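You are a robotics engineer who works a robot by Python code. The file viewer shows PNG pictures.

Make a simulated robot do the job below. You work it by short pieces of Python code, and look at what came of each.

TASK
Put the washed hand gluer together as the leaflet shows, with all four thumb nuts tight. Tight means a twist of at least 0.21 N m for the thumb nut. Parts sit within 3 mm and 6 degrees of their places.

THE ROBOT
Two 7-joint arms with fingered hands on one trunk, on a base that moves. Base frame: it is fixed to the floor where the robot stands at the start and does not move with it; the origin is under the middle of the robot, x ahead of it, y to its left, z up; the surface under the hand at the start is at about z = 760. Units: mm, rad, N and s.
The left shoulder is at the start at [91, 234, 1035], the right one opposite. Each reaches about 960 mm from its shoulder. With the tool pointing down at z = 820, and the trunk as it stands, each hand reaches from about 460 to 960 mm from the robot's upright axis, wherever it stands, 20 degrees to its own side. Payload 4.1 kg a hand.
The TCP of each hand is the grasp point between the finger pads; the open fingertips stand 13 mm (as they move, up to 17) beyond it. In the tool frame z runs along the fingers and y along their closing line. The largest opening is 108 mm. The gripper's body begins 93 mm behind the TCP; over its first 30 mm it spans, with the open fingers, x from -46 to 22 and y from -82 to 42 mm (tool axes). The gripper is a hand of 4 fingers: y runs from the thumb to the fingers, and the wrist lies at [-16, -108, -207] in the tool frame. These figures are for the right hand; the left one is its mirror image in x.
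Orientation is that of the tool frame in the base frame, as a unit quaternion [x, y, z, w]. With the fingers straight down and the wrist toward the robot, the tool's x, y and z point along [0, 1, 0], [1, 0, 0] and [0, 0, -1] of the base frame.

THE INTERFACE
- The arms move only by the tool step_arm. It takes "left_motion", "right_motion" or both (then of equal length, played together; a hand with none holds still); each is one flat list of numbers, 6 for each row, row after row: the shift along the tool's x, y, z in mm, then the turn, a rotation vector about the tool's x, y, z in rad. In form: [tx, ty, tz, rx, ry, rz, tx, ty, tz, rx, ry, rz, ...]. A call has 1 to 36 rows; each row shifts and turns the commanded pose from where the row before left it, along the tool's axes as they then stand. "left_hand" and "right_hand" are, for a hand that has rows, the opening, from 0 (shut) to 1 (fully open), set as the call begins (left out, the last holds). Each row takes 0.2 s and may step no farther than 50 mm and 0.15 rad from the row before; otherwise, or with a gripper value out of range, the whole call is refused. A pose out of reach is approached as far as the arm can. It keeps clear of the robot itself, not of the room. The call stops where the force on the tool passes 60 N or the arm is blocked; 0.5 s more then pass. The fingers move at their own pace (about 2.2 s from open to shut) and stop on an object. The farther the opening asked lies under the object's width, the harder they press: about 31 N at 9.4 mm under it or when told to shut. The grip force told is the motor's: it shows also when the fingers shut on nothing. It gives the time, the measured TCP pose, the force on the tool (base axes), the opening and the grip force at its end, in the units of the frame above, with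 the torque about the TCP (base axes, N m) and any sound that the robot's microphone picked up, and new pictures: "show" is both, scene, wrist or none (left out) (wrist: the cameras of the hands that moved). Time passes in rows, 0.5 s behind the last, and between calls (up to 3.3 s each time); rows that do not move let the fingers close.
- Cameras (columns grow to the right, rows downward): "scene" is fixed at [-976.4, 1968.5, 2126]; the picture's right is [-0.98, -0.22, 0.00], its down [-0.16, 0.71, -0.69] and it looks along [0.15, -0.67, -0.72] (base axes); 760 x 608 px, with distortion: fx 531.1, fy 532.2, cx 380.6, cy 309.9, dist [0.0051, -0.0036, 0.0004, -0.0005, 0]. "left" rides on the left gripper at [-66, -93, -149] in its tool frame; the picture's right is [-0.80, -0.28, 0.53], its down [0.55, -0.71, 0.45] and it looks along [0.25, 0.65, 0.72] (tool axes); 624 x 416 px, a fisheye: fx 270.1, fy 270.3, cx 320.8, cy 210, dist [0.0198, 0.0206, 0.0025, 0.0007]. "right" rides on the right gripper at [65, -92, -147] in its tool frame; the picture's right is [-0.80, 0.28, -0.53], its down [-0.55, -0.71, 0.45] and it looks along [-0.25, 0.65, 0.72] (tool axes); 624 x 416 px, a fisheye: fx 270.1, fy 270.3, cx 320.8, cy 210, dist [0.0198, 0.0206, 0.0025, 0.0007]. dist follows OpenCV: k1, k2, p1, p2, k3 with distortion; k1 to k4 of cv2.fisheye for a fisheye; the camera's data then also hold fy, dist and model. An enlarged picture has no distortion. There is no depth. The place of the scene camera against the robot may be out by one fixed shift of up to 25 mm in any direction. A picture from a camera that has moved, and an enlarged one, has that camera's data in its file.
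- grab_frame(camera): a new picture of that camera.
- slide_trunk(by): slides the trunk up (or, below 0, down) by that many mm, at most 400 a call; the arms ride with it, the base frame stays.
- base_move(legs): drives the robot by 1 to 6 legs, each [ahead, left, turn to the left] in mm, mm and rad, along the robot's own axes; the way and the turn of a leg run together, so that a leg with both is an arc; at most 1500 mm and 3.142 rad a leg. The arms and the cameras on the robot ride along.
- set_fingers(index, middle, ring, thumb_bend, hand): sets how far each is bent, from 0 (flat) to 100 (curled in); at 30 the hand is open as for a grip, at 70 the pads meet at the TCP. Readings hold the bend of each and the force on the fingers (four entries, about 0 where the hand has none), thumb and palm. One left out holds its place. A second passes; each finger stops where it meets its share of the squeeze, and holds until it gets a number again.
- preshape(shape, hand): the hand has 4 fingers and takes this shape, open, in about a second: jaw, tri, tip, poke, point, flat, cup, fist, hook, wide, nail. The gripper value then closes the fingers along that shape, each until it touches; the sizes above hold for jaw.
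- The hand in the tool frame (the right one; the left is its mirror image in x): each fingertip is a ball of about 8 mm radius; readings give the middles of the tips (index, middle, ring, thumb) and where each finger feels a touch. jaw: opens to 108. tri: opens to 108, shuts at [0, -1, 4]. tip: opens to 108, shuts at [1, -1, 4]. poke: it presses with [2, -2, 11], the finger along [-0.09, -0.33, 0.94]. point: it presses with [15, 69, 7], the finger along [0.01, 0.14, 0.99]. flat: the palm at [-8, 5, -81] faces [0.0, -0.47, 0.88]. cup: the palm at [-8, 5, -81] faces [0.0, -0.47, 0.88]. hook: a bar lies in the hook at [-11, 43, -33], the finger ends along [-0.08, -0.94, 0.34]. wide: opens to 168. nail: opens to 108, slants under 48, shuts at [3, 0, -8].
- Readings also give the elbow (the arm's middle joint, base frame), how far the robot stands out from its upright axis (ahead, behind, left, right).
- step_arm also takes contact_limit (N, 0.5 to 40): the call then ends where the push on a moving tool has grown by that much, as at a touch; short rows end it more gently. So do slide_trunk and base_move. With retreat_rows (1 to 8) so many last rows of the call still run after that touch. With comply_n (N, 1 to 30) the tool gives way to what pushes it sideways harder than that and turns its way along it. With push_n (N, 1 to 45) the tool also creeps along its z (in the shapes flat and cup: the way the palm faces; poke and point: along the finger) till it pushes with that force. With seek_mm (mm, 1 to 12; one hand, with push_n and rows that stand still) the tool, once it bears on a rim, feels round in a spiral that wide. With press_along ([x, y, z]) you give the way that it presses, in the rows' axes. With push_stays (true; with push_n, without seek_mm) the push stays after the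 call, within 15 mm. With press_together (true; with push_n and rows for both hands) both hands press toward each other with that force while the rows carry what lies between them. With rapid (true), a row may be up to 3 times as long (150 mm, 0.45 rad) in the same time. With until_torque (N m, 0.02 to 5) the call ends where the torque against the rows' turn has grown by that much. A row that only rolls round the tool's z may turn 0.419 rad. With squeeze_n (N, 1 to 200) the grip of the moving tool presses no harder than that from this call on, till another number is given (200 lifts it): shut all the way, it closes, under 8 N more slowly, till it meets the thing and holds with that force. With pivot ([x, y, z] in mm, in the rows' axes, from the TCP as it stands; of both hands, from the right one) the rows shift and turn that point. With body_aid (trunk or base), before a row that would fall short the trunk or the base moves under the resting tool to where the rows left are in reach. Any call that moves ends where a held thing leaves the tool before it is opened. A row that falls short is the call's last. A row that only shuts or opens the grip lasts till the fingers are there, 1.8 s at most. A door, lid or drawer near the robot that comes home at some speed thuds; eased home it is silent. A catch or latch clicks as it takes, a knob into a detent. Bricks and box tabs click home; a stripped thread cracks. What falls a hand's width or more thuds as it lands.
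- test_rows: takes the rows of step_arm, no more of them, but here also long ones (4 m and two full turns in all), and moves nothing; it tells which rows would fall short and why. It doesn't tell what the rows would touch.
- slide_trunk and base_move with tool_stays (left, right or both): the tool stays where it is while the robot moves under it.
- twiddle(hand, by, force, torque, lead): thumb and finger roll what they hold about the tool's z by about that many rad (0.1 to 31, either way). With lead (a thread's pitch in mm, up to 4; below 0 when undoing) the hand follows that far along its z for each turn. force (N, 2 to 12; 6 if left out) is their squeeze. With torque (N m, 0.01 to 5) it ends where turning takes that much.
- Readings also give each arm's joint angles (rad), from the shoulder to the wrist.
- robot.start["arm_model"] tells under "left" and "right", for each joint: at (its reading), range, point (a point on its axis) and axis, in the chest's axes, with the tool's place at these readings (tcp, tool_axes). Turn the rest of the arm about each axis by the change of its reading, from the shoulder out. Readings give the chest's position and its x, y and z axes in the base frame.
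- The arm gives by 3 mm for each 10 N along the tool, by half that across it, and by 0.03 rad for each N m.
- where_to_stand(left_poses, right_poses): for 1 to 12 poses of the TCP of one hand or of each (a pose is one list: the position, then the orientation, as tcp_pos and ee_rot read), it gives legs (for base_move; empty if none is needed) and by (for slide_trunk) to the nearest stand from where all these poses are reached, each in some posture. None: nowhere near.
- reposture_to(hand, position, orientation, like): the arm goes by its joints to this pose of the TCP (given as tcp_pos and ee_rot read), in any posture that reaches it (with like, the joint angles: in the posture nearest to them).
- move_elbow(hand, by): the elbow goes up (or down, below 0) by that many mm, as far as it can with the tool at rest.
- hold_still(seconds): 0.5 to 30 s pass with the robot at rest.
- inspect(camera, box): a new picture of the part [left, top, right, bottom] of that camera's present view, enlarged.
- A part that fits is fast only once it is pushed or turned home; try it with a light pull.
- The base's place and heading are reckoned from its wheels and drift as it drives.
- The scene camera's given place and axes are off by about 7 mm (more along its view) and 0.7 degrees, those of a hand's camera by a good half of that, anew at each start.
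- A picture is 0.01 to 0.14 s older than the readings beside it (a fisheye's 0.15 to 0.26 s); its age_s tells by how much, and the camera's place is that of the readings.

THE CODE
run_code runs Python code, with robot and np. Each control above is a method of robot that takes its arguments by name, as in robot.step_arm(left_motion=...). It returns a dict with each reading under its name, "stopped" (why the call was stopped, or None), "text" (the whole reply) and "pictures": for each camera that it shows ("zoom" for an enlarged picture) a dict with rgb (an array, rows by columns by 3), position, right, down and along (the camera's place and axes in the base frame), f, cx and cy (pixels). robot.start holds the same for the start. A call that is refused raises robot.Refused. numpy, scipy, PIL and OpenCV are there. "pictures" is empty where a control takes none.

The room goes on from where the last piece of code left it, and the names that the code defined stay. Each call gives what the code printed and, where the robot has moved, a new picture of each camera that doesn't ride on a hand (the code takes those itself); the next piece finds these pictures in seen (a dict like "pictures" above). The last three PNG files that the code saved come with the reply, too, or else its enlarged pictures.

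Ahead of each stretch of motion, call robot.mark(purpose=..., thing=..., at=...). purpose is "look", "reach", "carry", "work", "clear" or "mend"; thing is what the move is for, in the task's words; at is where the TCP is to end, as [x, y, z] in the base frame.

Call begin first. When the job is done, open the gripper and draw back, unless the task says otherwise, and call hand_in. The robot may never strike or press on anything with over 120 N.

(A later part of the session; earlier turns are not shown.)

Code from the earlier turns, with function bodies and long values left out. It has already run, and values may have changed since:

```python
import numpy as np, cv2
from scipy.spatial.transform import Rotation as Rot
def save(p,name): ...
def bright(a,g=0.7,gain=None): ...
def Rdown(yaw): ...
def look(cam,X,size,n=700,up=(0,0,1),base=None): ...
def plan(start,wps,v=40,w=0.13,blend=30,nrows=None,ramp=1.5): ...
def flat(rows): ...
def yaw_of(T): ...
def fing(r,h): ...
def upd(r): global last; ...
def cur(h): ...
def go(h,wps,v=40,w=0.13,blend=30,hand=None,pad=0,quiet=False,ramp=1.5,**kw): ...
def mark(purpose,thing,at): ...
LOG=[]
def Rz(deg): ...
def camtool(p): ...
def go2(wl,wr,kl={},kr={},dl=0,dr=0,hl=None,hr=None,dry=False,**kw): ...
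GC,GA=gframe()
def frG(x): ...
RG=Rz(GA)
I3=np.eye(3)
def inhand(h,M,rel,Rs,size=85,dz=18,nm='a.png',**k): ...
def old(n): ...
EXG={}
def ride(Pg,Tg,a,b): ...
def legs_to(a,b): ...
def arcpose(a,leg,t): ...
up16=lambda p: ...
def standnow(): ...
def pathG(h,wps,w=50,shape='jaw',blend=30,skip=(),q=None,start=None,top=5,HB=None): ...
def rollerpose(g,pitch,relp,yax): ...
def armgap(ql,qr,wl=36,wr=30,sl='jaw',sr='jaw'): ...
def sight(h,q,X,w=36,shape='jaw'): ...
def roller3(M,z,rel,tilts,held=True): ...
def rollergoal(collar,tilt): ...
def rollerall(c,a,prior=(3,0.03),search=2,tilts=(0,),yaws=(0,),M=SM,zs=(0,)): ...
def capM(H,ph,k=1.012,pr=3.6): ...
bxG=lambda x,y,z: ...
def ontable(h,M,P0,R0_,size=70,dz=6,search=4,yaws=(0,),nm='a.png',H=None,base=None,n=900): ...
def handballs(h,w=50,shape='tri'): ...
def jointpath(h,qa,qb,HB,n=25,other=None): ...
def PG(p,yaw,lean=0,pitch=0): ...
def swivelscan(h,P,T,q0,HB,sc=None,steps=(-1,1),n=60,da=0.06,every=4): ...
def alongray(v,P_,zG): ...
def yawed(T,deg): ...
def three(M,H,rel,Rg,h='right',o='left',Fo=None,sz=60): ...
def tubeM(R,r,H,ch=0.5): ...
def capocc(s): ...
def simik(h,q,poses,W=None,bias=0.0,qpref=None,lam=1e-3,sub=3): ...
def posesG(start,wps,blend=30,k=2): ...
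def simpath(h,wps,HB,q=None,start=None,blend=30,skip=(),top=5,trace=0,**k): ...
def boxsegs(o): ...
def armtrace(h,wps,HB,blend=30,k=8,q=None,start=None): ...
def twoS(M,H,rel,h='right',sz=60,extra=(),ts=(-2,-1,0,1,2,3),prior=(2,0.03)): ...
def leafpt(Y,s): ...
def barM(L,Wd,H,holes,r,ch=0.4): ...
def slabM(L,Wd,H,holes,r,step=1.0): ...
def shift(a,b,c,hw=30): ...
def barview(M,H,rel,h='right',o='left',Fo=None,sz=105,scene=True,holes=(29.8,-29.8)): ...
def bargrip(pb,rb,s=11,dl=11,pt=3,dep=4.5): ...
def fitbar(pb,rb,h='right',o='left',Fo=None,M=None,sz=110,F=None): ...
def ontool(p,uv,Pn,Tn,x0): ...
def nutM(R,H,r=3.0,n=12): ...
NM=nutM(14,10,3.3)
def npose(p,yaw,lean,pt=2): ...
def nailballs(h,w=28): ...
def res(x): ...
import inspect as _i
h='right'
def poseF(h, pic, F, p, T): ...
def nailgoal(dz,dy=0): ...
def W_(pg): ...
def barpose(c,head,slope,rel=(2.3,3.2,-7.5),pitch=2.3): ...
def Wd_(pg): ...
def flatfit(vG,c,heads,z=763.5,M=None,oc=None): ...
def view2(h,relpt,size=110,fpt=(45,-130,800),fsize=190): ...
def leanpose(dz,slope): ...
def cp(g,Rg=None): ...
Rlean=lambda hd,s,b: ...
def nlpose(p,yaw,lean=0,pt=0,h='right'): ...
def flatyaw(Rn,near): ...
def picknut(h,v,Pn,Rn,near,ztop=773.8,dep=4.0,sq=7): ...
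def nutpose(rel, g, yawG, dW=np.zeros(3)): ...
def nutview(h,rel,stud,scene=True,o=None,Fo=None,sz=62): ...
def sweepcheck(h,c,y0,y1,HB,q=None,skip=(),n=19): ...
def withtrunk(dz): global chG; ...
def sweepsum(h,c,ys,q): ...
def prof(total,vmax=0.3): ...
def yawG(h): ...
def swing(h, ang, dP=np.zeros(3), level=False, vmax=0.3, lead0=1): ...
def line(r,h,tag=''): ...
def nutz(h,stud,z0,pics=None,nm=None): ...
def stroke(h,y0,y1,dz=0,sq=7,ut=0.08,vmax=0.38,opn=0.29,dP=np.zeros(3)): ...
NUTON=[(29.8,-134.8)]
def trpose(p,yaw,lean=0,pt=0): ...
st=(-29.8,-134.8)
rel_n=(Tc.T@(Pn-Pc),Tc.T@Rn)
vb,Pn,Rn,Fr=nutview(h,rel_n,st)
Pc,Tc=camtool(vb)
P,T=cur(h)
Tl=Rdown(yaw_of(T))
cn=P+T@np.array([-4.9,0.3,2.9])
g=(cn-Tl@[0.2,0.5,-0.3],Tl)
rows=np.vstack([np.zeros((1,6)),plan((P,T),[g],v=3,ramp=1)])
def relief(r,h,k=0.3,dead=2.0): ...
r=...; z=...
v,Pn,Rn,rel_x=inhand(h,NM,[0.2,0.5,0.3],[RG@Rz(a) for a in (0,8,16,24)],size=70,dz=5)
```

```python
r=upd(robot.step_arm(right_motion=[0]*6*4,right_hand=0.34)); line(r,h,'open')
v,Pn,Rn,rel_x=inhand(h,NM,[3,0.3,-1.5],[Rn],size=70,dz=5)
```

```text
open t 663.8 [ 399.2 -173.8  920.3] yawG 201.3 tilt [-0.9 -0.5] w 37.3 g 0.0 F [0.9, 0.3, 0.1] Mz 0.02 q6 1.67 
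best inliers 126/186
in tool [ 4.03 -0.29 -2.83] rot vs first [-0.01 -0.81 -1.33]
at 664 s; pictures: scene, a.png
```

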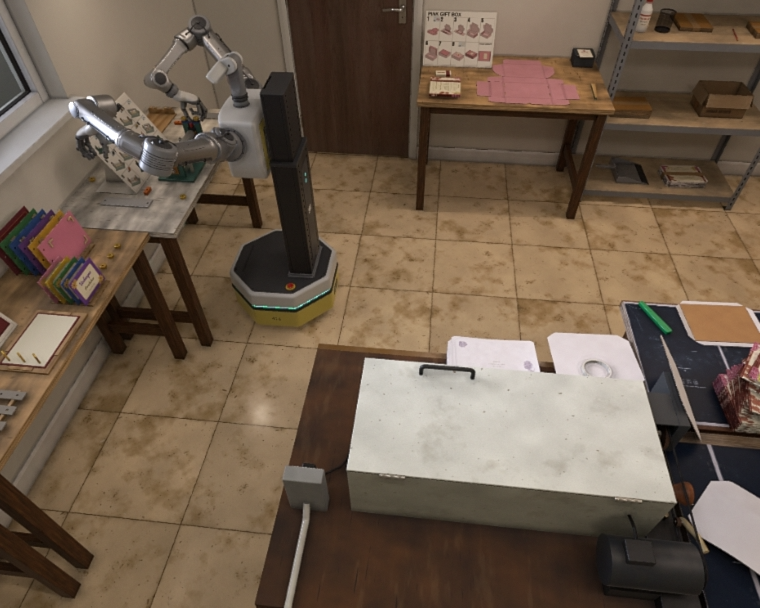

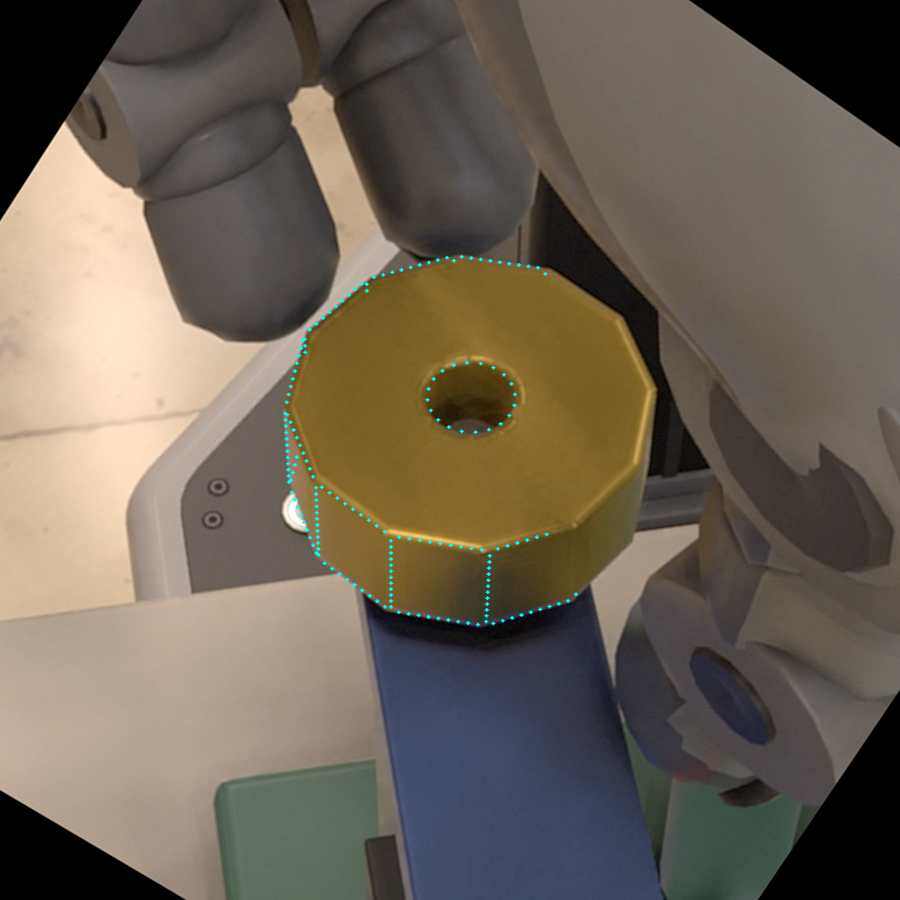

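```python
def recentre(h,rel,want,ang=0.0,opn=None):
    P,T=cur(h); Tl=Rdown(yaw_of(T)); cn=P+T@rel; Te=Tl@Rot.from_rotvec([0,0,ang]).as_matrix()
    g=(cn-Te@np.array(want,float),Tl)
    rows=plan((P,T),[g],v=3,ramp=1)
    if abs(ang)>1e-3: rows=np.vstack([rows,[np.r_[0,0,0,0,0,x] for x in prof(ang,0.3)]])
    rows=np.vstack([rows,np.zeros((1,6))]); a={h+'_motion':flat(rows)}
    if opn is not None: a[h+'_hand']=opn
    r=upd(robot.step_arm(**a)); line(r,h,'centre'); return r
r=recentre(h,rel_x[0],[0.3,0.6,-0.3],-np.radians(244.5-yawG(h)%360))
v,Pn,Rn,rel_x=inhand(h,NM,[0.3,0.6,-0.3],[Rn],size=70,dz=5)
```

```text
centre t 665.8 [ 403.1 -177.5  923.9] yawG 244.9 tilt [0.3 0.3] w 37.3 g 0.1 F [0.6, 0.8, -0.4] Mz -0.02 q6 1.81 
best inliers 134/166
in tool [-1.73 -0.3   0.45] rot vs first [ 0.58  0.54 -0.87]
at 666 s; pictures: scene, a.png
```

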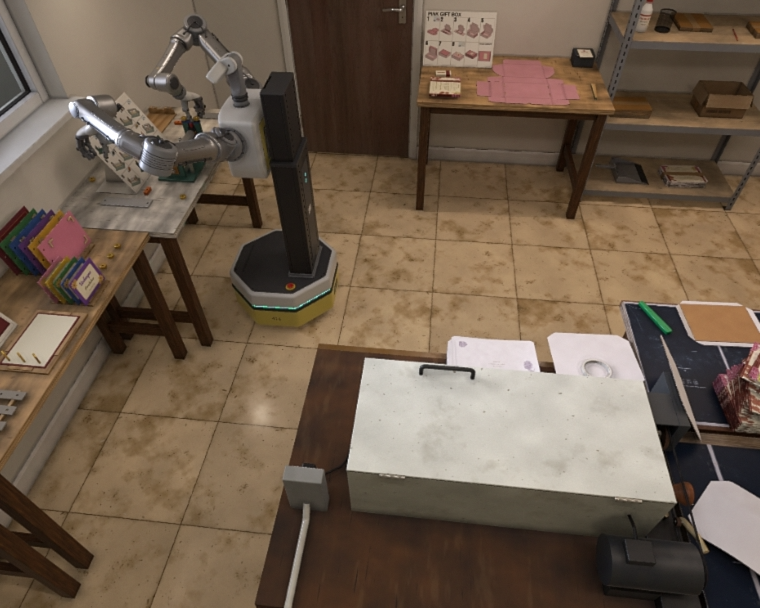

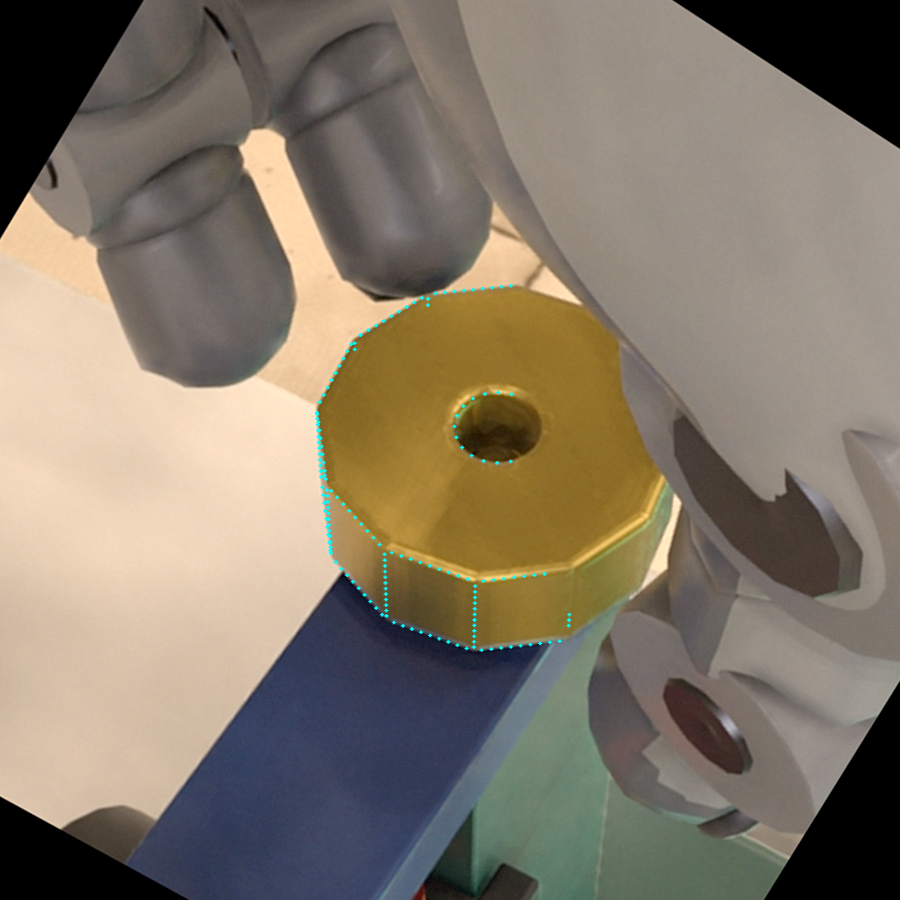

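```python
def stroke(h,y0,y1,dz=0,sq=6,ut=0.1,vmax=0.32,opn=0.31,dP=np.zeros(3),dT=np.zeros(3)):
    P,T=cur(h); back=np.radians(((y0-yawG(h))%360))
    if back>0.05 and back<6.0:
        lv=abs(T[2,2])<np.cos(0.02)
        r=upd(robot.step_arm(**{h+'_motion':flat(swing(h,-back,dP,level=lv,vmax=0.38,lead0=2 if lv else 1)),h+'_hand':opn})); line(r,h,'back ')
        if r['stopped']: return r
    ang=np.radians(y0-y1); rows=swing(h,ang,[0,0,-dz],vmax=vmax,lead0=1)
    if np.any(dT): rows=np.vstack([np.r_[dT,0,0,0],rows])
    r=upd(robot.step_arm(**{h+'_motion':flat(rows),h+'_hand':0.0},squeeze_n=sq,until_torque=ut)); line(r,h,'turn ')
    return r
z=920.1
for i in range(6):
    r=stroke(h,244.5,64.5,dz=0.4 if i<4 else 0,dP=relief(r,h,0.2,3) if i else np.zeros(3),dT=np.array([-1.0,-0.4,0])*(i==0))
    z0=z; z=nutz(h,st,z-0.5,nm='b.png')
    if r['stopped'] or z0-z<0.2 or np.linalg.norm(r[h+'_wrist_force'])>10: break
fing(r,h); print(r.get('right_touch'))
v,Pn,Rn,rel_x=inhand(h,NM,[0.2,0.5,0.3],[RG@Rz(a) for a in (0,8,16,24)],size=70,dz=5)
```

```text
turn  t 669.1 [ 401.6 -176.8  922.8] yawG 64.7 tilt [0.6 0.6] w 20.1 g 5.7 F [-2.5, 0.5, 0.0] Mz 0.01 q6 0.73 
best inliers 55/146
   nut top [ -29.79 -134.79  919.71] phase 23.2
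back  t 672.7 [ 403.3 -175.5  924.5] yawG 244.9 tilt [0.2 0.4] w 32.1 g 0.0 F [0.3, 0.1, 0.9] Mz 0.01 q6 1.81 
turn  t 676.4 [ 402.8 -176.9  922.1] yawG 64.5 tilt [0.4 0.4] w 21.7 g 6.8 F [-4.7, 1.4, 0.3] Mz 0.04 q6 0.73 
best inliers 59/157
   nut top [ -29.77 -134.78  919.18] phase 2.2
back  t 680.6 [ 401.7 -177.6  924.5] yawG 245.0 tilt [0.5 0.4] w 32.4 g 0.0 F [0.3, 0.7, -0.6] Mz -0.02 q6 1.83 
turn  t 684.1 [ 401.3 -176.7  923.3] yawG 64.5 tilt [0.1 0.7] w 17.2 g 5.6 F [1.0, 2.8, -0.1] Mz 0.05 q6 0.73 
best inliers 54/144
   nut top [ -29.8  -134.8   918.72] phase 7.8
back  t 687.9 [ 401.1 -176.6  923.8] yawG 245.3 tilt [0.6 0.6] w 32.9 g 0.1 F [0.0, 0.3, 0.1] Mz 0.0 q6 1.82 
turn  t 692.1 [ 401.8 -177.   923.6] yawG 65.2 tilt [0.5 0.5] w 21.0 g 5.7 F [2.7, -1.2, 1.1] Mz 0.06 q6 0.74 
best inliers 56/148
   nut top [ -29.93 -134.86  918.24] phase 13.0
back  t 696.1 [ 402.1 -176.2  924.3] yawG 244.1 tilt [0.7 0.2] w 34.0 g 0.0 F [0.4, 0.2, 0.3] Mz 0.05 q6 1.82 
turn  t 700.1 [ 402.5 -177.9  924.2] yawG 64.4 tilt [0.3 0.4] w 17.2 g 6.1 F [2.6, 0.8, -0.6] Mz 0.04 q6 0.74 
best inliers 60/140
   nut top [ -29.86 -134.84  917.79] phase 18.7
back  t 703.8 [ 401.7 -175.3  923.5] yawG 244.4 tilt [0.5 0.5] w 33.4 g 0.1 F [0.1, 0.2, 0.0] Mz -0.05 q6 1.81 
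turn  t 707.3 [ 402.3 -178.2  923.5] yawG 64.5 tilt [0.5 0.4] w 19.7 g 5.5 F [1.4, -0.3, 0.5] Mz 0.05 q6 0.73 
best inliers 48/143
   nut top [ -29.85 -134.83  917.62] phase 19.6
   tips [[9.0, 16.8, 4.0], [-8.5, 17.5, 5.1], [-26.8, -4.7, -71.6], [-1.1, -20.7, 3.0]] ff [2.7, 3.8, 0.0, 0.0, 5.7, 0.0] bend [63.0, 63.0, 100.0, 62.0] q [2.211, 1.808, -2.162, 2.37, -1.058, 0.731, 2.716]
[[7.1, 11.9, 3.9], [-8.5, 11.9, 4.7], None, [-1.1, -12.3, 3.0]]
best inliers 138/172
in tool [0.34 0.81 2.3 ] rot vs first [-0.11  0.1  22.96]
at 707 s; pictures: scene, b.png, a.png
```

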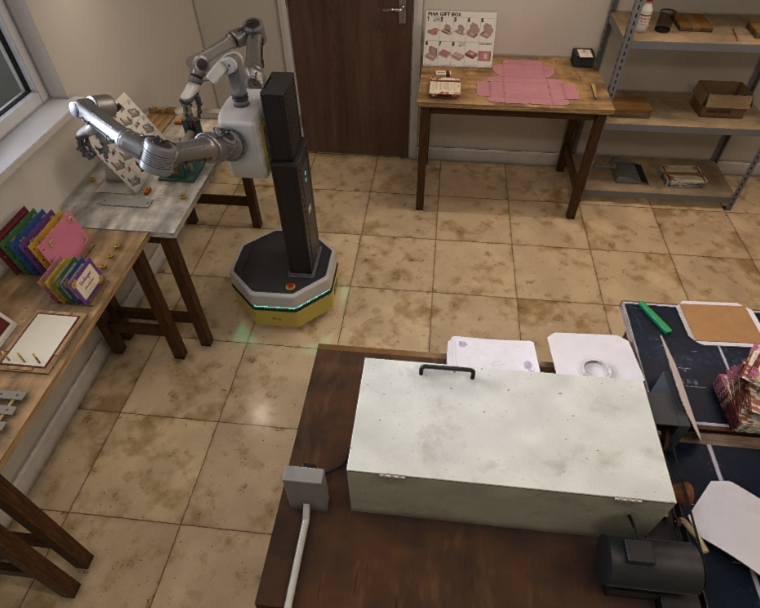

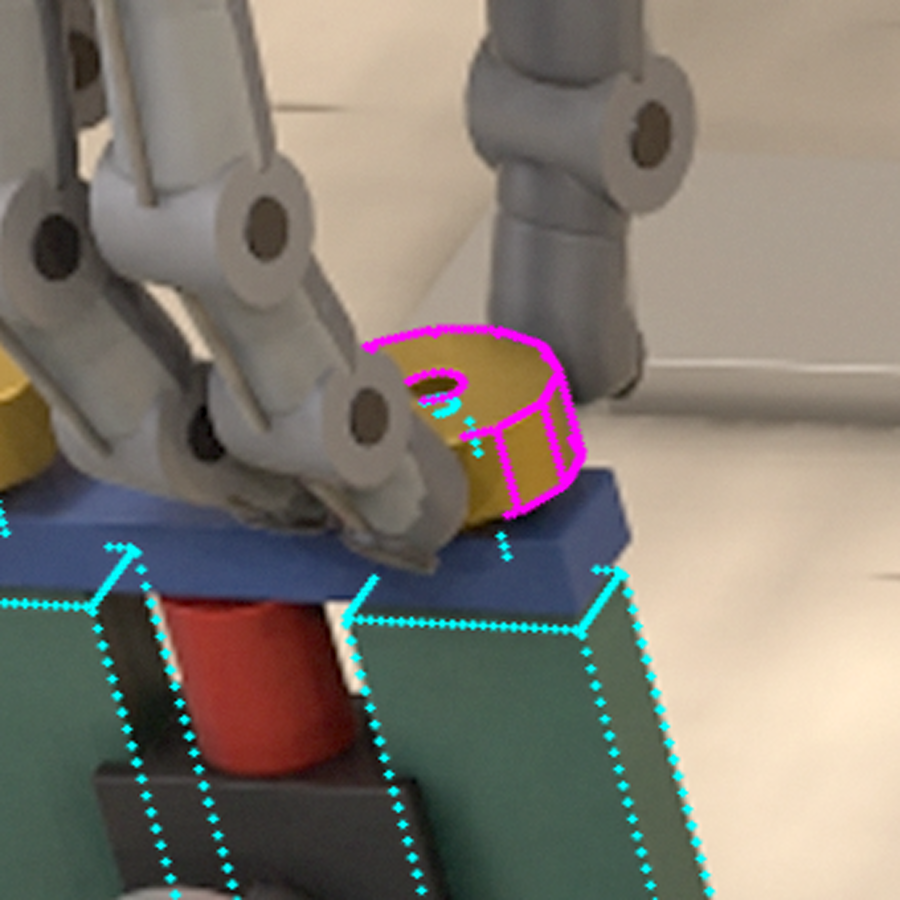

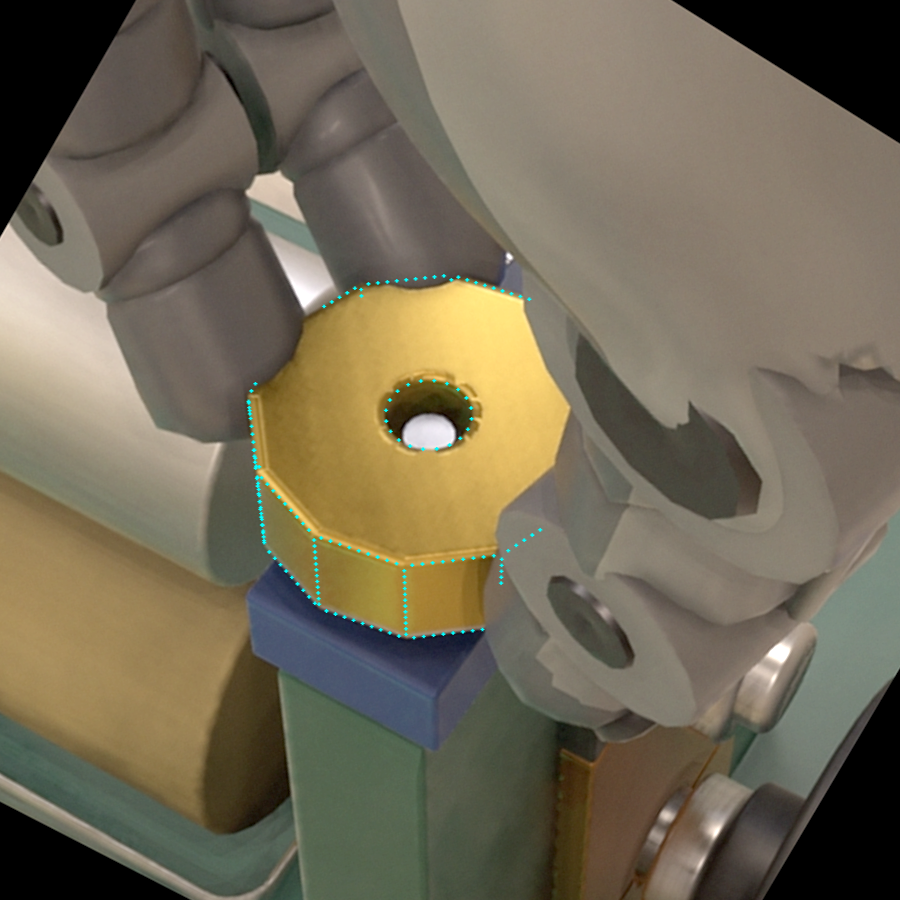

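```python
r=upd(robot.step_arm(right_motion=flat(swing(h,-np.radians(68),np.array([-0.2,0.4,-2.8]),level=True,vmax=0.25,lead0=2)),right_hand=0.31)); line(r,h,'back')
v,Pn,Rn,rel_x=inhand(h,NM,[0.2,0.5,-0.5],[Rn],size=70,dz=5,nm='c.png')
e=rel_x[0]-[0.2,0.6,0]; e[2]=0
if np.linalg.norm(e)>1.3: r=upd(robot.step_arm(right_motion=flat([np.r_[e*0.8,0,0,0]]))); line(r,h,'trim')
r=upd(robot.step_arm(right_motion=[0]*6*3,right_hand=0.0,squeeze_n=22)); line(r,h,'squeeze'); fing(r,h)
ph0=np.degrees(np.arctan2(Rn[1,0],Rn[0,0]))-GA
if np.linalg.norm(r['right_wrist_force'])<14:
    r=upd(robot.step_arm(right_motion=[0,0,0,0,0,0.035]*16,until_torque=0.27-max(0,r['right_moment'][2]-0.02))); line(r,h,'tighten'); fing(r,h); print(r.get('right_touch'),r['right_moment'])
v,Pn,Rn,rel_x=inhand(h,NM,[0.2,0.5,-0.5],[Rz(-a)@Rn for a in (0,8,16,24)],size=70,dz=5)
print('phase',ph0%30,(np.degrees(np.arctan2(Rn[1,0],Rn[0,0]))-GA)%30)
```

```text
back t 710.4 [ 401.6 -174.5  920.9] yawG 132.5 tilt [0.1 0.3] w 32.9 g 0.1 F [-0.2, 0.6, 0.0] Mz 0.01 q6 1.22 
best inliers 133/187
in tool [-0.18 -1.58 -0.39] rot vs first [-1.16  1.25  3.18]
trim t 711.2 [ 402.5 -176.5  920.3] yawG 132.4 tilt [0.1 0.2] w 32.9 g 0.0 F [0.5, -0.2, -0.4] Mz -0.04 q6 1.22 
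squeeze t 712.7 [ 402.7 -176.7  920. ] yawG 132.5 tilt [0.1 0.2] w 19.9 g 17.3 F [1.1, -0.2, -0.5] Mz 0.0 q6 1.22 
   tips [[9.6, 17.3, 3.4], [-9.8, 15.6, 3.7], [-28.2, -7.1, -66.0], [0.2, -17.9, 3.4]] ff [8.3, 5.8, 0.1, 0.0, 14.2, 0.0] bend [63.0, 64.0, 99.0, 62.0] q [1.974, 1.489, -2.019, 2.114, -0.59, 1.218, 1.417]
tighten t 716.4 [ 404.8 -176.   919.7] yawG 100.8 tilt [0. 0.] w 17.6 g 21.2 F [3.9, 0.3, -0.5] Mz 0.22 q6 0.95 
   tips [[9.6, 17.3, 3.4], [-9.3, 14.9, 4.2], [-27.3, -3.9, -70.7], [0.2, -17.9, 3.4]] ff [10.5, 7.8, 0.0, 0.0, 19.9, 0.1] bend [63.0, 65.0, 100.0, 62.0] q [2.014, 1.658, -2.058, 2.224, -0.677, 0.951, 1.885]
[[8.1, 12.4, 4.3], [-6.8, 11.5, 4.2], None, [1.3, -11.8, 3.1]] [0.03, 0.0, 0.22]
best inliers 140/176
in tool [ 1.63  0.8  -1.48] rot vs first [-0.11 -1.2   3.34]
phase 26.12541106770054 29.491240928343338
at 716 s; pictures: scene, c.png, a.png
```

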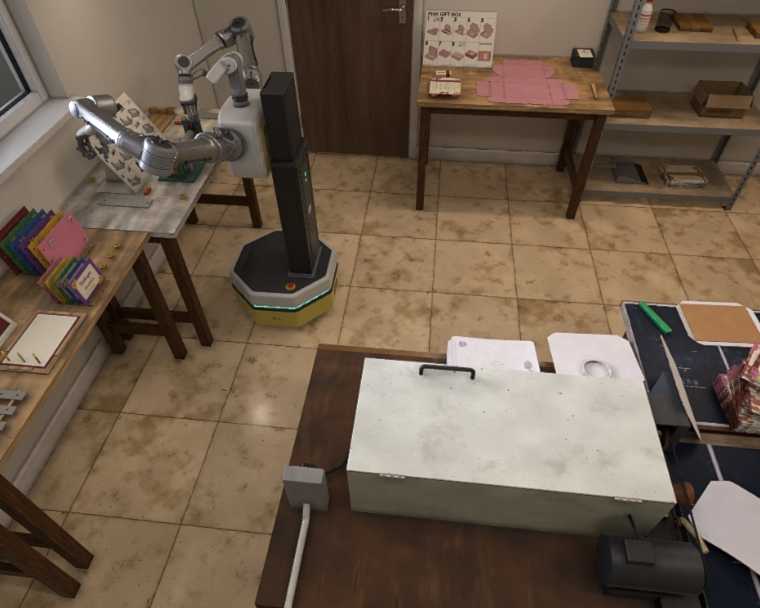

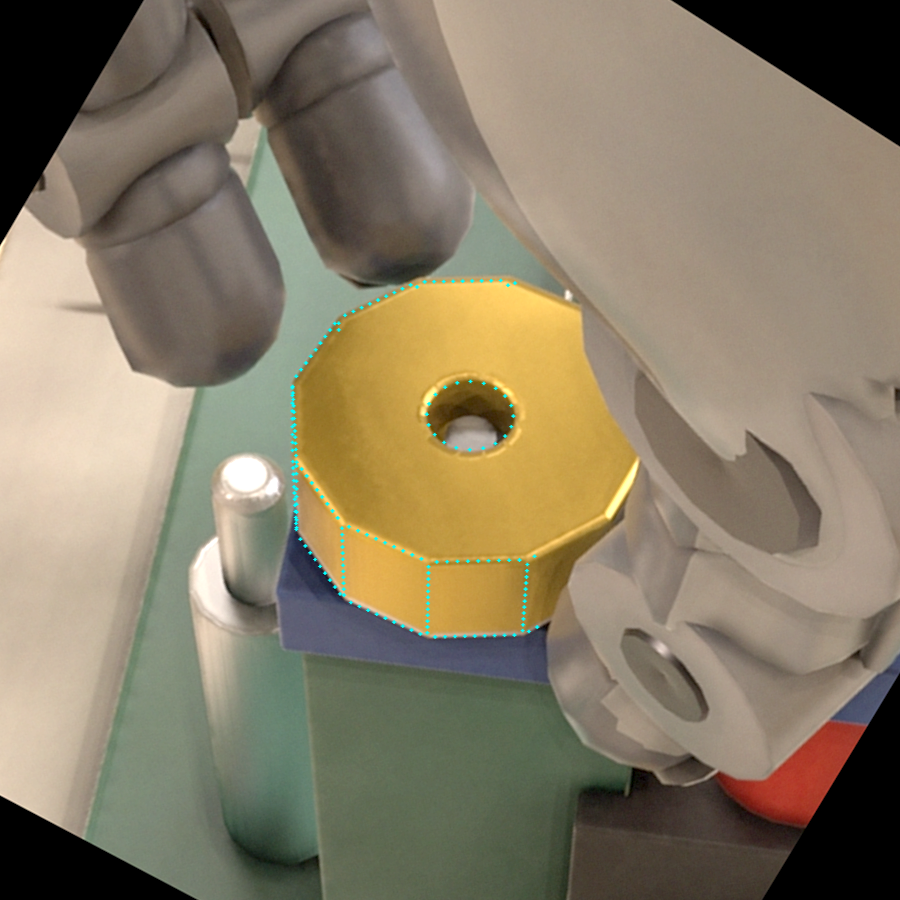

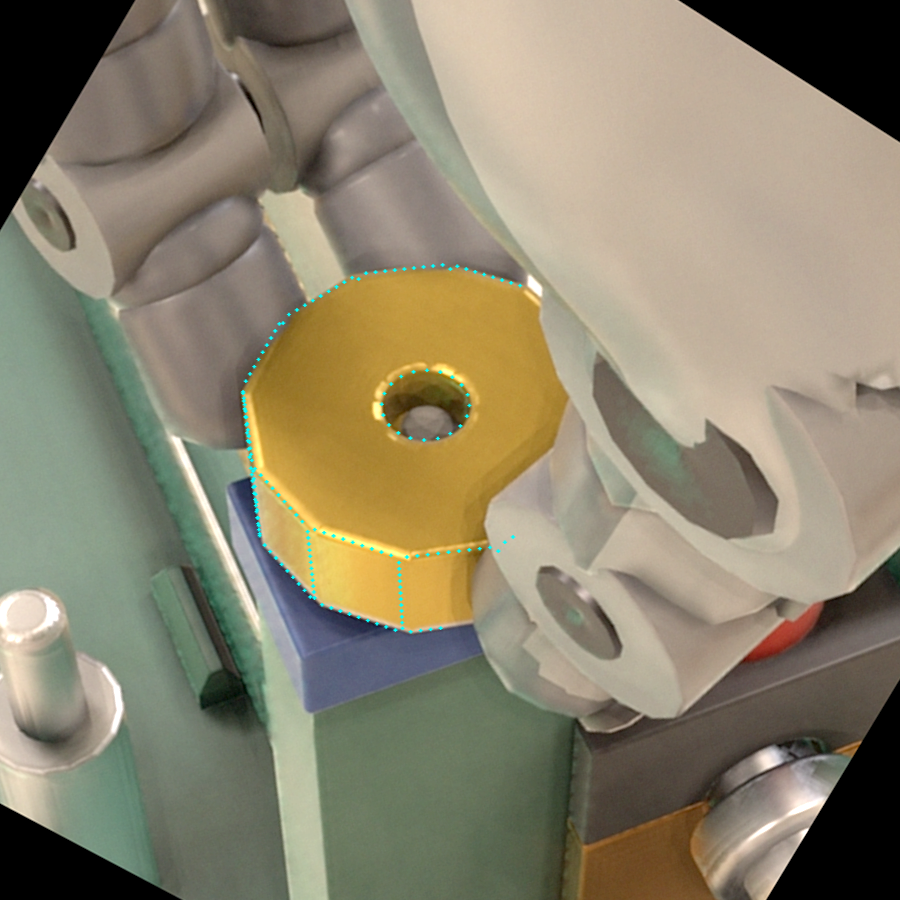

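```python
r=upd(robot.step_arm(right_motion=[0,0,0,0,0,0.033]*8+[0]*12,right_hand=0.0,squeeze_n=26,until_torque=0.13)); line(r,h,'tighten'); fing(r,h); print(r.get('right_touch'),r['right_moment'],r.get('right_mean force'))
v,Pn,Rn,rel_x=inhand(h,NM,[1.5,0.7,-1.2],[Rz(-a)@Rn for a in (4,10,16)],size=70,dz=5)
print('phase',(np.degrees(np.arctan2(Rn[1,0],Rn[0,0]))-GA)%30)
P,T=cur(h); F=np.array(r['right_wrist_force']); print('Mz about the stud',r['right_moment'][2]-np.cross(T@rel_x[0],F)[2]/1000)
```

```text
tighten t 718.9 [ 404.8 -176.5  919.6] yawG 85.8 tilt [-0.   0.2] w 17.9 g 25.6 F [3.2, 0.2, -0.2] Mz 0.25 q6 0.84 
   tips [[9.6, 17.3, 3.4], [-10.0, 15.8, 3.8], [-27.3, -3.9, -70.7], [0.5, -16.8, 2.7]] ff [13.6, 8.6, 0.1, 0.0, 23.8, 0.1] bend [63.0, 65.0, 100.0, 62.0] q [2.047, 1.733, -2.072, 2.283, -0.789, 0.836, 2.173]
[[7.4, 12.6, 4.3], [-7.8, 10.8, 3.7], None, [1.7, -12.2, 2.9]] [0.04, 0.0, 0.25] [3.99, -0.08, -0.21]
best inliers 123/167
in tool [ 1.41  1.38 -0.7 ] rot vs first [ 0.11  1.   -7.79]
phase 17.678072842661464
Mz about the stud 0.254537439117291
at 719 s; pictures: scene, a.png
```

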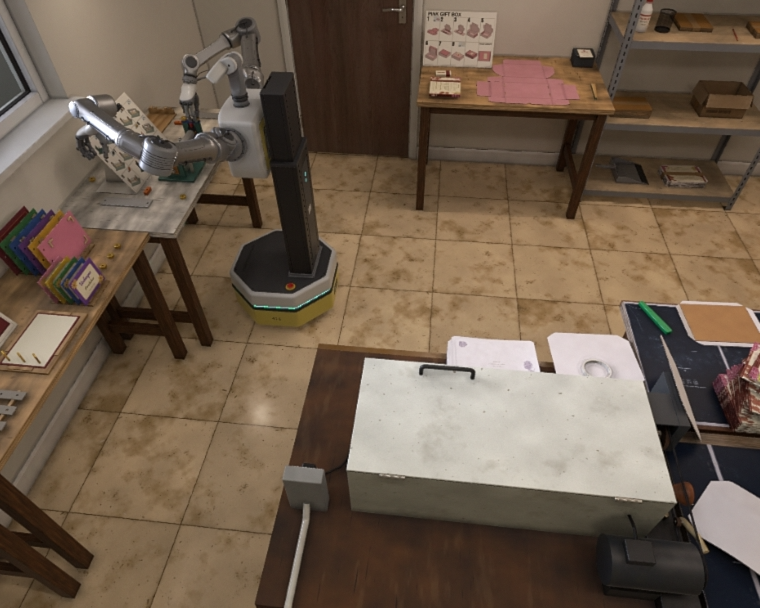

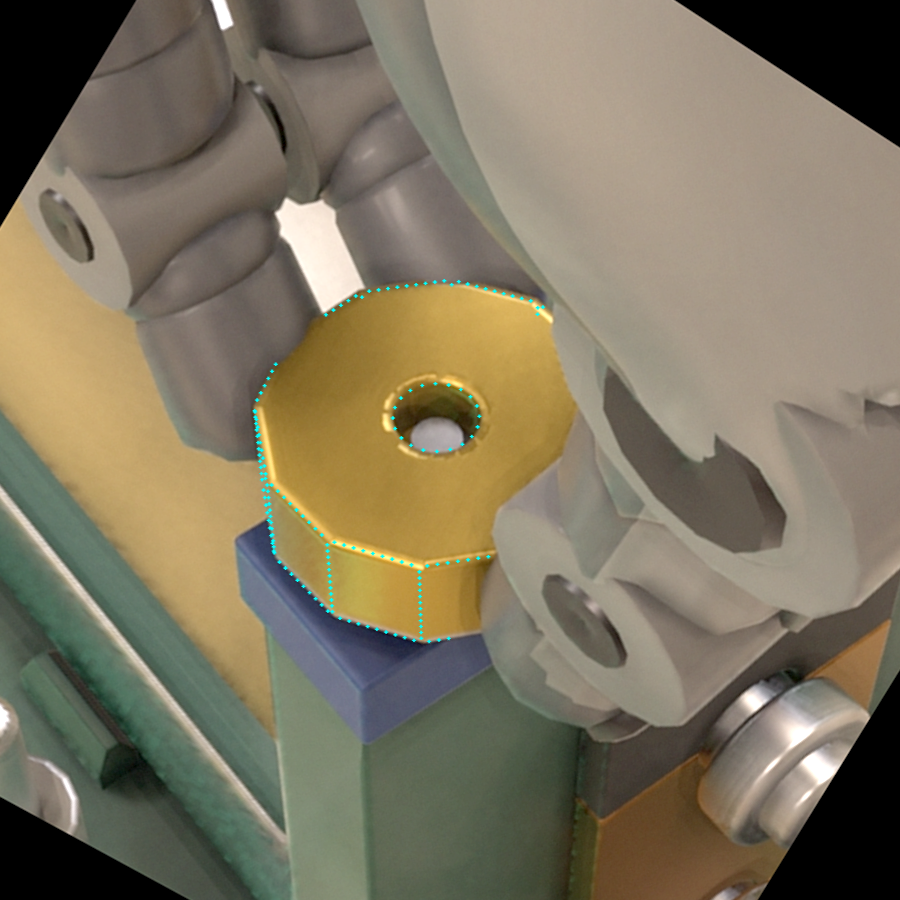

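```python
r=upd(robot.step_arm(right_motion=[0,0,0,0,0,0.033]*7,until_torque=0.13)); line(r,h,'tighten'); fing(r,h); print(r.get('right_touch'),r['right_moment'])
v,Pn,Rn,rel_x=inhand(h,NM,[1.5,0.7,-1.2],[Rz(-a)@Rn for a in (4,10,16)],size=70,dz=5)
print('phase',(np.degrees(np.arctan2(Rn[1,0],Rn[0,0]))-GA)%30)
P,T=cur(h); F=np.array(r['right_wrist_force']); print('Mz about the stud',r['right_moment'][2]-np.cross(T@rel_x[0],F)[2]/1000)
print('unloaded Mz',np.mean([x['right_moment'][2] for x in LOG[-60:] if x['right_finger_force']<0.5]),np.std([x['right_moment'][2] for x in LOG[-60:] if x['right_finger_force']<0.5]))
```

```text
tighten t 720.8 [ 405.  -178.2  920.5] yawG 72.6 tilt [-0.1  0. ] w 17.9 g 26.1 F [3.8, -0.7, 0.6] Mz 0.33 q6 0.77 
   tips [[9.6, 17.3, 3.4], [-10.1, 14.9, 3.4], [-27.3, -3.9, -70.7], [0.5, -16.8, 2.7]] ff [14.4, 9.0, 0.0, 0.0, 24.2, 0.0] bend [63.0, 65.0, 100.0, 62.0] q [2.087, 1.78, -2.073, 2.332, -0.942, 0.766, 2.494]
[[8.0, 12.4, 4.1], [-7.9, 10.5, 3.9], None, [1.1, -11.6, 3.0]] [0.02, 0.02, 0.33]
best inliers 121/161
in tool [ 2.    1.23 -0.71] rot vs first [ 0.78 -0.33 -5.75]
phase 7.935421807691506
Mz about the stud 0.3348811103334682
unloaded Mz 0.006428571428571429 0.0239365658287372
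at 721 s; pictures: scene, a.png
```

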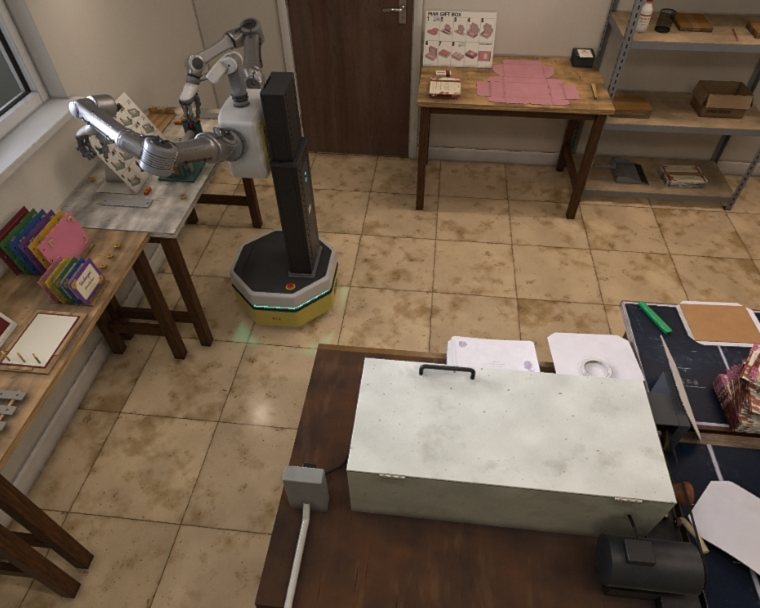

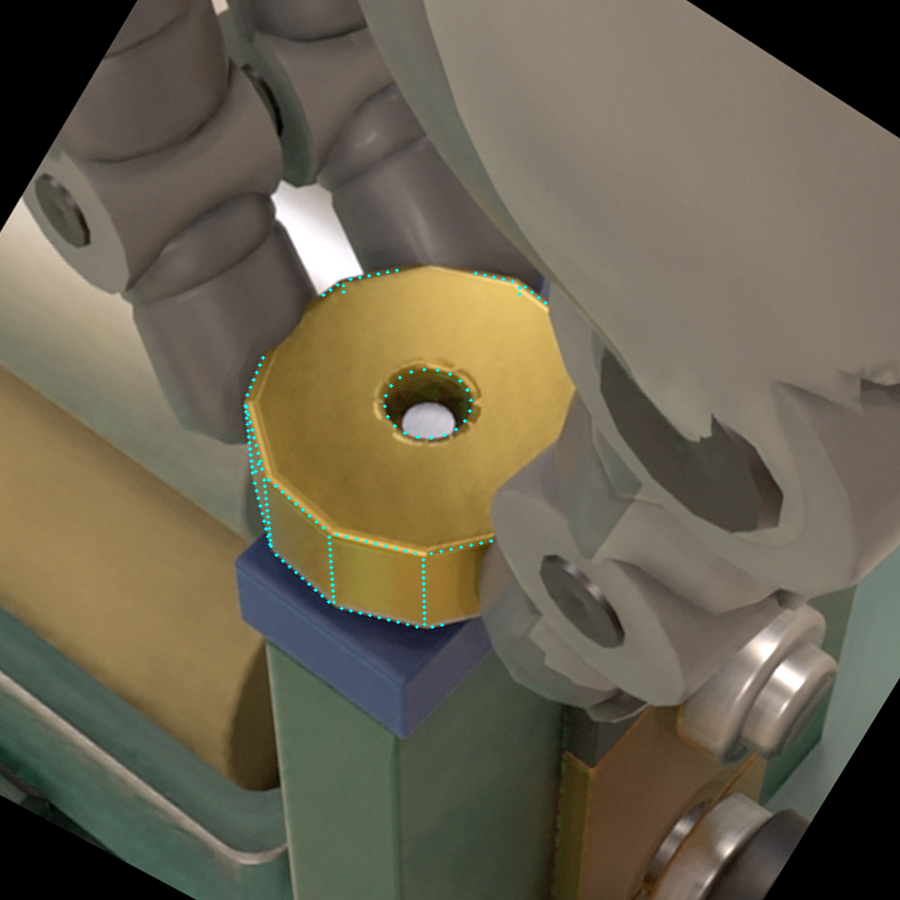

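```python
NUTON.append((-29.8,-134.8)); EXG['nRF']=(np.array([-29.8,-134.8,910.6]),I3,np.array([13,13,7.]))
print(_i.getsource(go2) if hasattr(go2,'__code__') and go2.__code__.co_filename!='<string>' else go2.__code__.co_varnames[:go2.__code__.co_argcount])
hl='left'; PL,TL=cur(hl); pb_=np.array([-76.3,275.2,766.0])
for yb in (120,150,180,210):
    wps=[nlpose([30,380,1000],yb*0.45,h=hl),nlpose(pb_+[0,10,130],yb-8,h=hl),nlpose(pb_+[0,0,70],yb,h=hl),nlpose(pb_,yb,h=hl)]
    print(yb); q=simpath(hl,wps,nailballs(hl,38),blend=[60,50,5],top=4,skip=('nutb','table'))
    q3=simpath(hl,[nlpose(pb_+[0,0,60],yb,h=hl),nlpose([-30,220,965],(yb+265)/2+20,h=hl),nlpose([29.8,134.8,950],265,h=hl),nlpose([29.8,134.8,918],265,h=hl)],nailballs(hl,23),q=q,start=wps[-1],blend=[30,50,10],top=4,skip=('nutb','table','stud+1+1'))
q=sweepcheck(hl,[29.8,134.8,919.5],265,55,handballs(hl,33,'tri'),q=q3,skip=('stud+1+1',))
q=sweepcheck(hl,[-29.8,134.8,919.5],55,285,handballs(hl,33,'tri'),q=q,skip=('stud-1+1',))
```

```text
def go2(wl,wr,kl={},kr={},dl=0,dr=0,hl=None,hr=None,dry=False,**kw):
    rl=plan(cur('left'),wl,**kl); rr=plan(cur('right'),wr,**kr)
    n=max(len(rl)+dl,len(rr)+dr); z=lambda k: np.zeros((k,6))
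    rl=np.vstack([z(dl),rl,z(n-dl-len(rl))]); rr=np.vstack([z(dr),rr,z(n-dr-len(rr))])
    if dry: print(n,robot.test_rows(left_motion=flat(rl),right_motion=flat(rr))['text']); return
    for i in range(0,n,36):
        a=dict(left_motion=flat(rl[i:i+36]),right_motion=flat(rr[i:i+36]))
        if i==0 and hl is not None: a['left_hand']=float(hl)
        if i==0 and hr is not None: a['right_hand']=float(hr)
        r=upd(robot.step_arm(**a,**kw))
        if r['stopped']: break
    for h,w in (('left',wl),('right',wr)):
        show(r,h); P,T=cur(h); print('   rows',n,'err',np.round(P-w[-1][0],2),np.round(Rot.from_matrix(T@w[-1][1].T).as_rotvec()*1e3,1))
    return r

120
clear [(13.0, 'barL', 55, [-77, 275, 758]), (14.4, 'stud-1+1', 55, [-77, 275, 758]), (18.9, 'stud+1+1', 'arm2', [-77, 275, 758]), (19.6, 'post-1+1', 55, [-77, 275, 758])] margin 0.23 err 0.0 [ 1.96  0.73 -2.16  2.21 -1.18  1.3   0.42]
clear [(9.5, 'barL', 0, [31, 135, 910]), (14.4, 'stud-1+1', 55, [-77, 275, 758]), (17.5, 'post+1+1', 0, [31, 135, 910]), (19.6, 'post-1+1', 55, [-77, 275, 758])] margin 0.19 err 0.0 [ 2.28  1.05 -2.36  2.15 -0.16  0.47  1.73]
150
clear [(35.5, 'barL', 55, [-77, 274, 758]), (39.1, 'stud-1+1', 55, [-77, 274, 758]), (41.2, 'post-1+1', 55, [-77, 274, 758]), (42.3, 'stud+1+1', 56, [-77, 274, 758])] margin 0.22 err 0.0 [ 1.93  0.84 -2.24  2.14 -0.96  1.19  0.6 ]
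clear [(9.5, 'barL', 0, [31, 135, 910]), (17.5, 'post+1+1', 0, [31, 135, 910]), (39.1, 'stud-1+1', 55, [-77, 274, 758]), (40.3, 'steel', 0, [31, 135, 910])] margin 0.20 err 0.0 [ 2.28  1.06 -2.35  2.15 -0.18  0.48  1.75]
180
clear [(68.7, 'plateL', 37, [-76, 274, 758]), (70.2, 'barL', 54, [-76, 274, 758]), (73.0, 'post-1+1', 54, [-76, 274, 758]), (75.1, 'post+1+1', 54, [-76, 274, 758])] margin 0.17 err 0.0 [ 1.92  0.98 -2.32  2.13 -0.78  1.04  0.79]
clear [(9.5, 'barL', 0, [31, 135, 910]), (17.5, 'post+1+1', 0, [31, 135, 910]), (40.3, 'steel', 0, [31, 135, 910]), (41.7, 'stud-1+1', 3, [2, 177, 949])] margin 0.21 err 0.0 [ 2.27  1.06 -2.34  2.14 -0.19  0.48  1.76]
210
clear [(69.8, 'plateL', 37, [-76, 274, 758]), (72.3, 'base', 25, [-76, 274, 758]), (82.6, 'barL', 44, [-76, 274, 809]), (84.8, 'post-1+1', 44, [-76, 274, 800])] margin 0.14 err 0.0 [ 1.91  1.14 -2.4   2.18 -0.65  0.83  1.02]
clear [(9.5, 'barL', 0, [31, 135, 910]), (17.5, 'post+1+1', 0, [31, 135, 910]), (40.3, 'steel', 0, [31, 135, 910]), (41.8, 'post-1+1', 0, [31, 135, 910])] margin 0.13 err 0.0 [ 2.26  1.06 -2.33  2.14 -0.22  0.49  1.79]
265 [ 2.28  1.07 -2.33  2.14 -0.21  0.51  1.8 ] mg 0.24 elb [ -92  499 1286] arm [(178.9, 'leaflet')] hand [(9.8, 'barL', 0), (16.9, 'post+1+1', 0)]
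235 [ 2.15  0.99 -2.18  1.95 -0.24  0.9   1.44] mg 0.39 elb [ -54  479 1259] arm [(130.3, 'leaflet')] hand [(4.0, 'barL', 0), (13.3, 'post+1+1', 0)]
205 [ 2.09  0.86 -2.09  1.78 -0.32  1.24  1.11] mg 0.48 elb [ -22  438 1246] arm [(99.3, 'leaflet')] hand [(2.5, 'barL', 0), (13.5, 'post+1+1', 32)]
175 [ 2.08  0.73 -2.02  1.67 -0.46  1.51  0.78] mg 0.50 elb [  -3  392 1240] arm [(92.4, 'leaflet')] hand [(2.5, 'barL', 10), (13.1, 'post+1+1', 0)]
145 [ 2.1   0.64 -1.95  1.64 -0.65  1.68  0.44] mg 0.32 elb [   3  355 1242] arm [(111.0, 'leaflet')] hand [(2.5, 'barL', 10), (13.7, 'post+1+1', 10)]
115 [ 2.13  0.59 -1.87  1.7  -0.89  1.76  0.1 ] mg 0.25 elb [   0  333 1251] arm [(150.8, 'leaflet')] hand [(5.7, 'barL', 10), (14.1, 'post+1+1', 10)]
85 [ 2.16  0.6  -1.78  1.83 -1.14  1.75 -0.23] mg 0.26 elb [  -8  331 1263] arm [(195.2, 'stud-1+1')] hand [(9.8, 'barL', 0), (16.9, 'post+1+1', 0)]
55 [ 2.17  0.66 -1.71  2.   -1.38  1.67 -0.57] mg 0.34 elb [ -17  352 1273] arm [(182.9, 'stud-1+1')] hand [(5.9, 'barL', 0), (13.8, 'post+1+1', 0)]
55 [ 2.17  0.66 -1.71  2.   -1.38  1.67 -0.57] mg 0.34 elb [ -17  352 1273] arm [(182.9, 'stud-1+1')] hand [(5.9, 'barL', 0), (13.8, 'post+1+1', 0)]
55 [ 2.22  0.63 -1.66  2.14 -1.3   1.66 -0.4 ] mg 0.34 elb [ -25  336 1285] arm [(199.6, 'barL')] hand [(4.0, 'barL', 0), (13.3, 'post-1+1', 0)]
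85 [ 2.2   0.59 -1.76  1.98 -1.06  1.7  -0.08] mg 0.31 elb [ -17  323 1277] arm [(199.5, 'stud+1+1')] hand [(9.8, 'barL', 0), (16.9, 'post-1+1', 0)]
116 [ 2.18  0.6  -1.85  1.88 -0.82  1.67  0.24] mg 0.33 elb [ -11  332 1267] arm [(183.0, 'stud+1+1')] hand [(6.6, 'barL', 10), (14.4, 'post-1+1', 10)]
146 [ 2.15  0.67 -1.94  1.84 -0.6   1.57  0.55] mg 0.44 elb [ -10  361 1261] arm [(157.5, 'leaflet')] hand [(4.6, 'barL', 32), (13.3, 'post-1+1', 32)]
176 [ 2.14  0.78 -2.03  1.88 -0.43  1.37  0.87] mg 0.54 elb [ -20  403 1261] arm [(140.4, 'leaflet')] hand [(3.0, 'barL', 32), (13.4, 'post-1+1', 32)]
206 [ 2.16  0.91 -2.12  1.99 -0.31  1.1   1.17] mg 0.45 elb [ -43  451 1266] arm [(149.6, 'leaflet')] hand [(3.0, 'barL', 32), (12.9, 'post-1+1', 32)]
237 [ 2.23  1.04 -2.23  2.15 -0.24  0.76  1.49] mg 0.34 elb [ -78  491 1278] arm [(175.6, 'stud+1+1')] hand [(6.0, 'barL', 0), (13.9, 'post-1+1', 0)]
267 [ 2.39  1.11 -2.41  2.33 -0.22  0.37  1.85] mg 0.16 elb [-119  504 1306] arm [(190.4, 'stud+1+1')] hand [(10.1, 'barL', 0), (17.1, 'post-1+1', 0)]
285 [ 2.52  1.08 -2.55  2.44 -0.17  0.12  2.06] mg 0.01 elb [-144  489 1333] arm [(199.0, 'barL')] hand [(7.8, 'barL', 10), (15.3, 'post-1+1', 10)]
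at 721 s; pictures: none, as the robot has not moved
```

```python
h=hl; yb=170
mark('reach','third thumb nut',nlpose(pb_,yb,h=hl)[0])
r=upd(robot.preshape(shape='nail',hand=hl))
wl=[nlpose([25,375,1000],yb*0.45,h=hl),nlpose(pb_+[0,8,130],yb-8,h=hl),nlpose(pb_+[0,0,27],yb,h=hl)]
PR,TR=cur('right'); wr=[(PR+[0,0,40],TR),PG([0,-200,985],92)]
simpath(hl,wl,nailballs(hl,60),blend=[60,50],top=3); simpath('right',wr,handballs('right',38,'tri'),blend=[20],top=3)
r=go2(wl,wr,kl=dict(v=36,w=0.13,blend=[60,50],ramp=2.5),kr=dict(v=18,w=0.06,blend=[20],ramp=2),dr=4,hl=0.352,hr=0.36)
r=upd(robot.step_arm(left_motion=[0]*6)); fing(r,hl)
v,Pn,Rn=ontable(hl,NM,frG([-78.5,275.2,770]),RG,size=80,dz=5,search=6,yaws=(0,10,20))
vr=look('right',frG([0,134.8,900]),200,900); save(bright(vr),'b.png')
```

```text
clear [(23.9, 'nutb', 34, [-77, 274, 785]), (27.5, 'table', 0, [-77, 274, 785]), (63.2, 'barL', 54, [-77, 274, 785])] margin 0.19 err 0.0 [ 1.98  0.97 -2.28  2.14 -0.8   1.15  0.72]
clear [(-0.9, 'nRF', 10, [-30, -139, 916]), (3.9, 'barR', 10, [-30, -139, 916]), (11.4, 'post-1-1', 10, [-30, -139, 916])] margin 0.20 err 0.0 [ 2.1   1.77 -2.01  2.03 -0.63  1.18  1.94]
t 729.4 left P [313.7 229.5 788.1] yaw 176.00 z-axis [0.001, -0.001, -1.0] w 37.7 grip 0.1 F [-0.4, 0.1, 0.3] M [-0.01, -0.01, 0.01] | stopped: None
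   > left joints allow a turn about the tool's z of: [1.745, -1.92]
   > right joints allow a turn about the tool's z of: [0.698, -5.236]
   rows 28 err [-0.63  2.38 -1.13] [-1.5 -1.4 -2.4]
t 729.4 right P [ 438.1 -235.1  989.7] yaw 97.52 z-axis [0.002, 0.004, -1.0] w 40.8 grip 0.0 F [-0.7, -0.5, 0.5] M [0.03, 0.01, -0.02] | stopped: None
   > left joints allow a turn about the tool's z of: [1.745, -1.92]
   > right joints allow a turn about the tool's z of: [0.698, -5.236]
   rows 28 err [-2.89  0.81  0.17] [  4.1  -1.7 -10.7]
   tips [[-1.3, 27.0, -8.3], [9.1, -3.0, -50.9], [27.5, -7.8, -60.7], [1.3, -27.1, -8.8]] ff [0.0, 0.0, 0.0, 0.0, 0.0, 0.1] bend [63.0, 93.0, 95.0, 29.0] q [1.913, 1.014, -2.189, 2.157, -0.859, 1.197, 0.784]
best inliers 149/189
found [311.93 227.01 774.9 ] G [-78.9 274.1 770.4] shift [-0.25 -1.16  0.37] yaw 20.54 in tool [ 1.8   2.19 14.54] pic-read [ 0.5 -0.8  1.3]
at 730 s; pictures: scene, a.png, b.png
```

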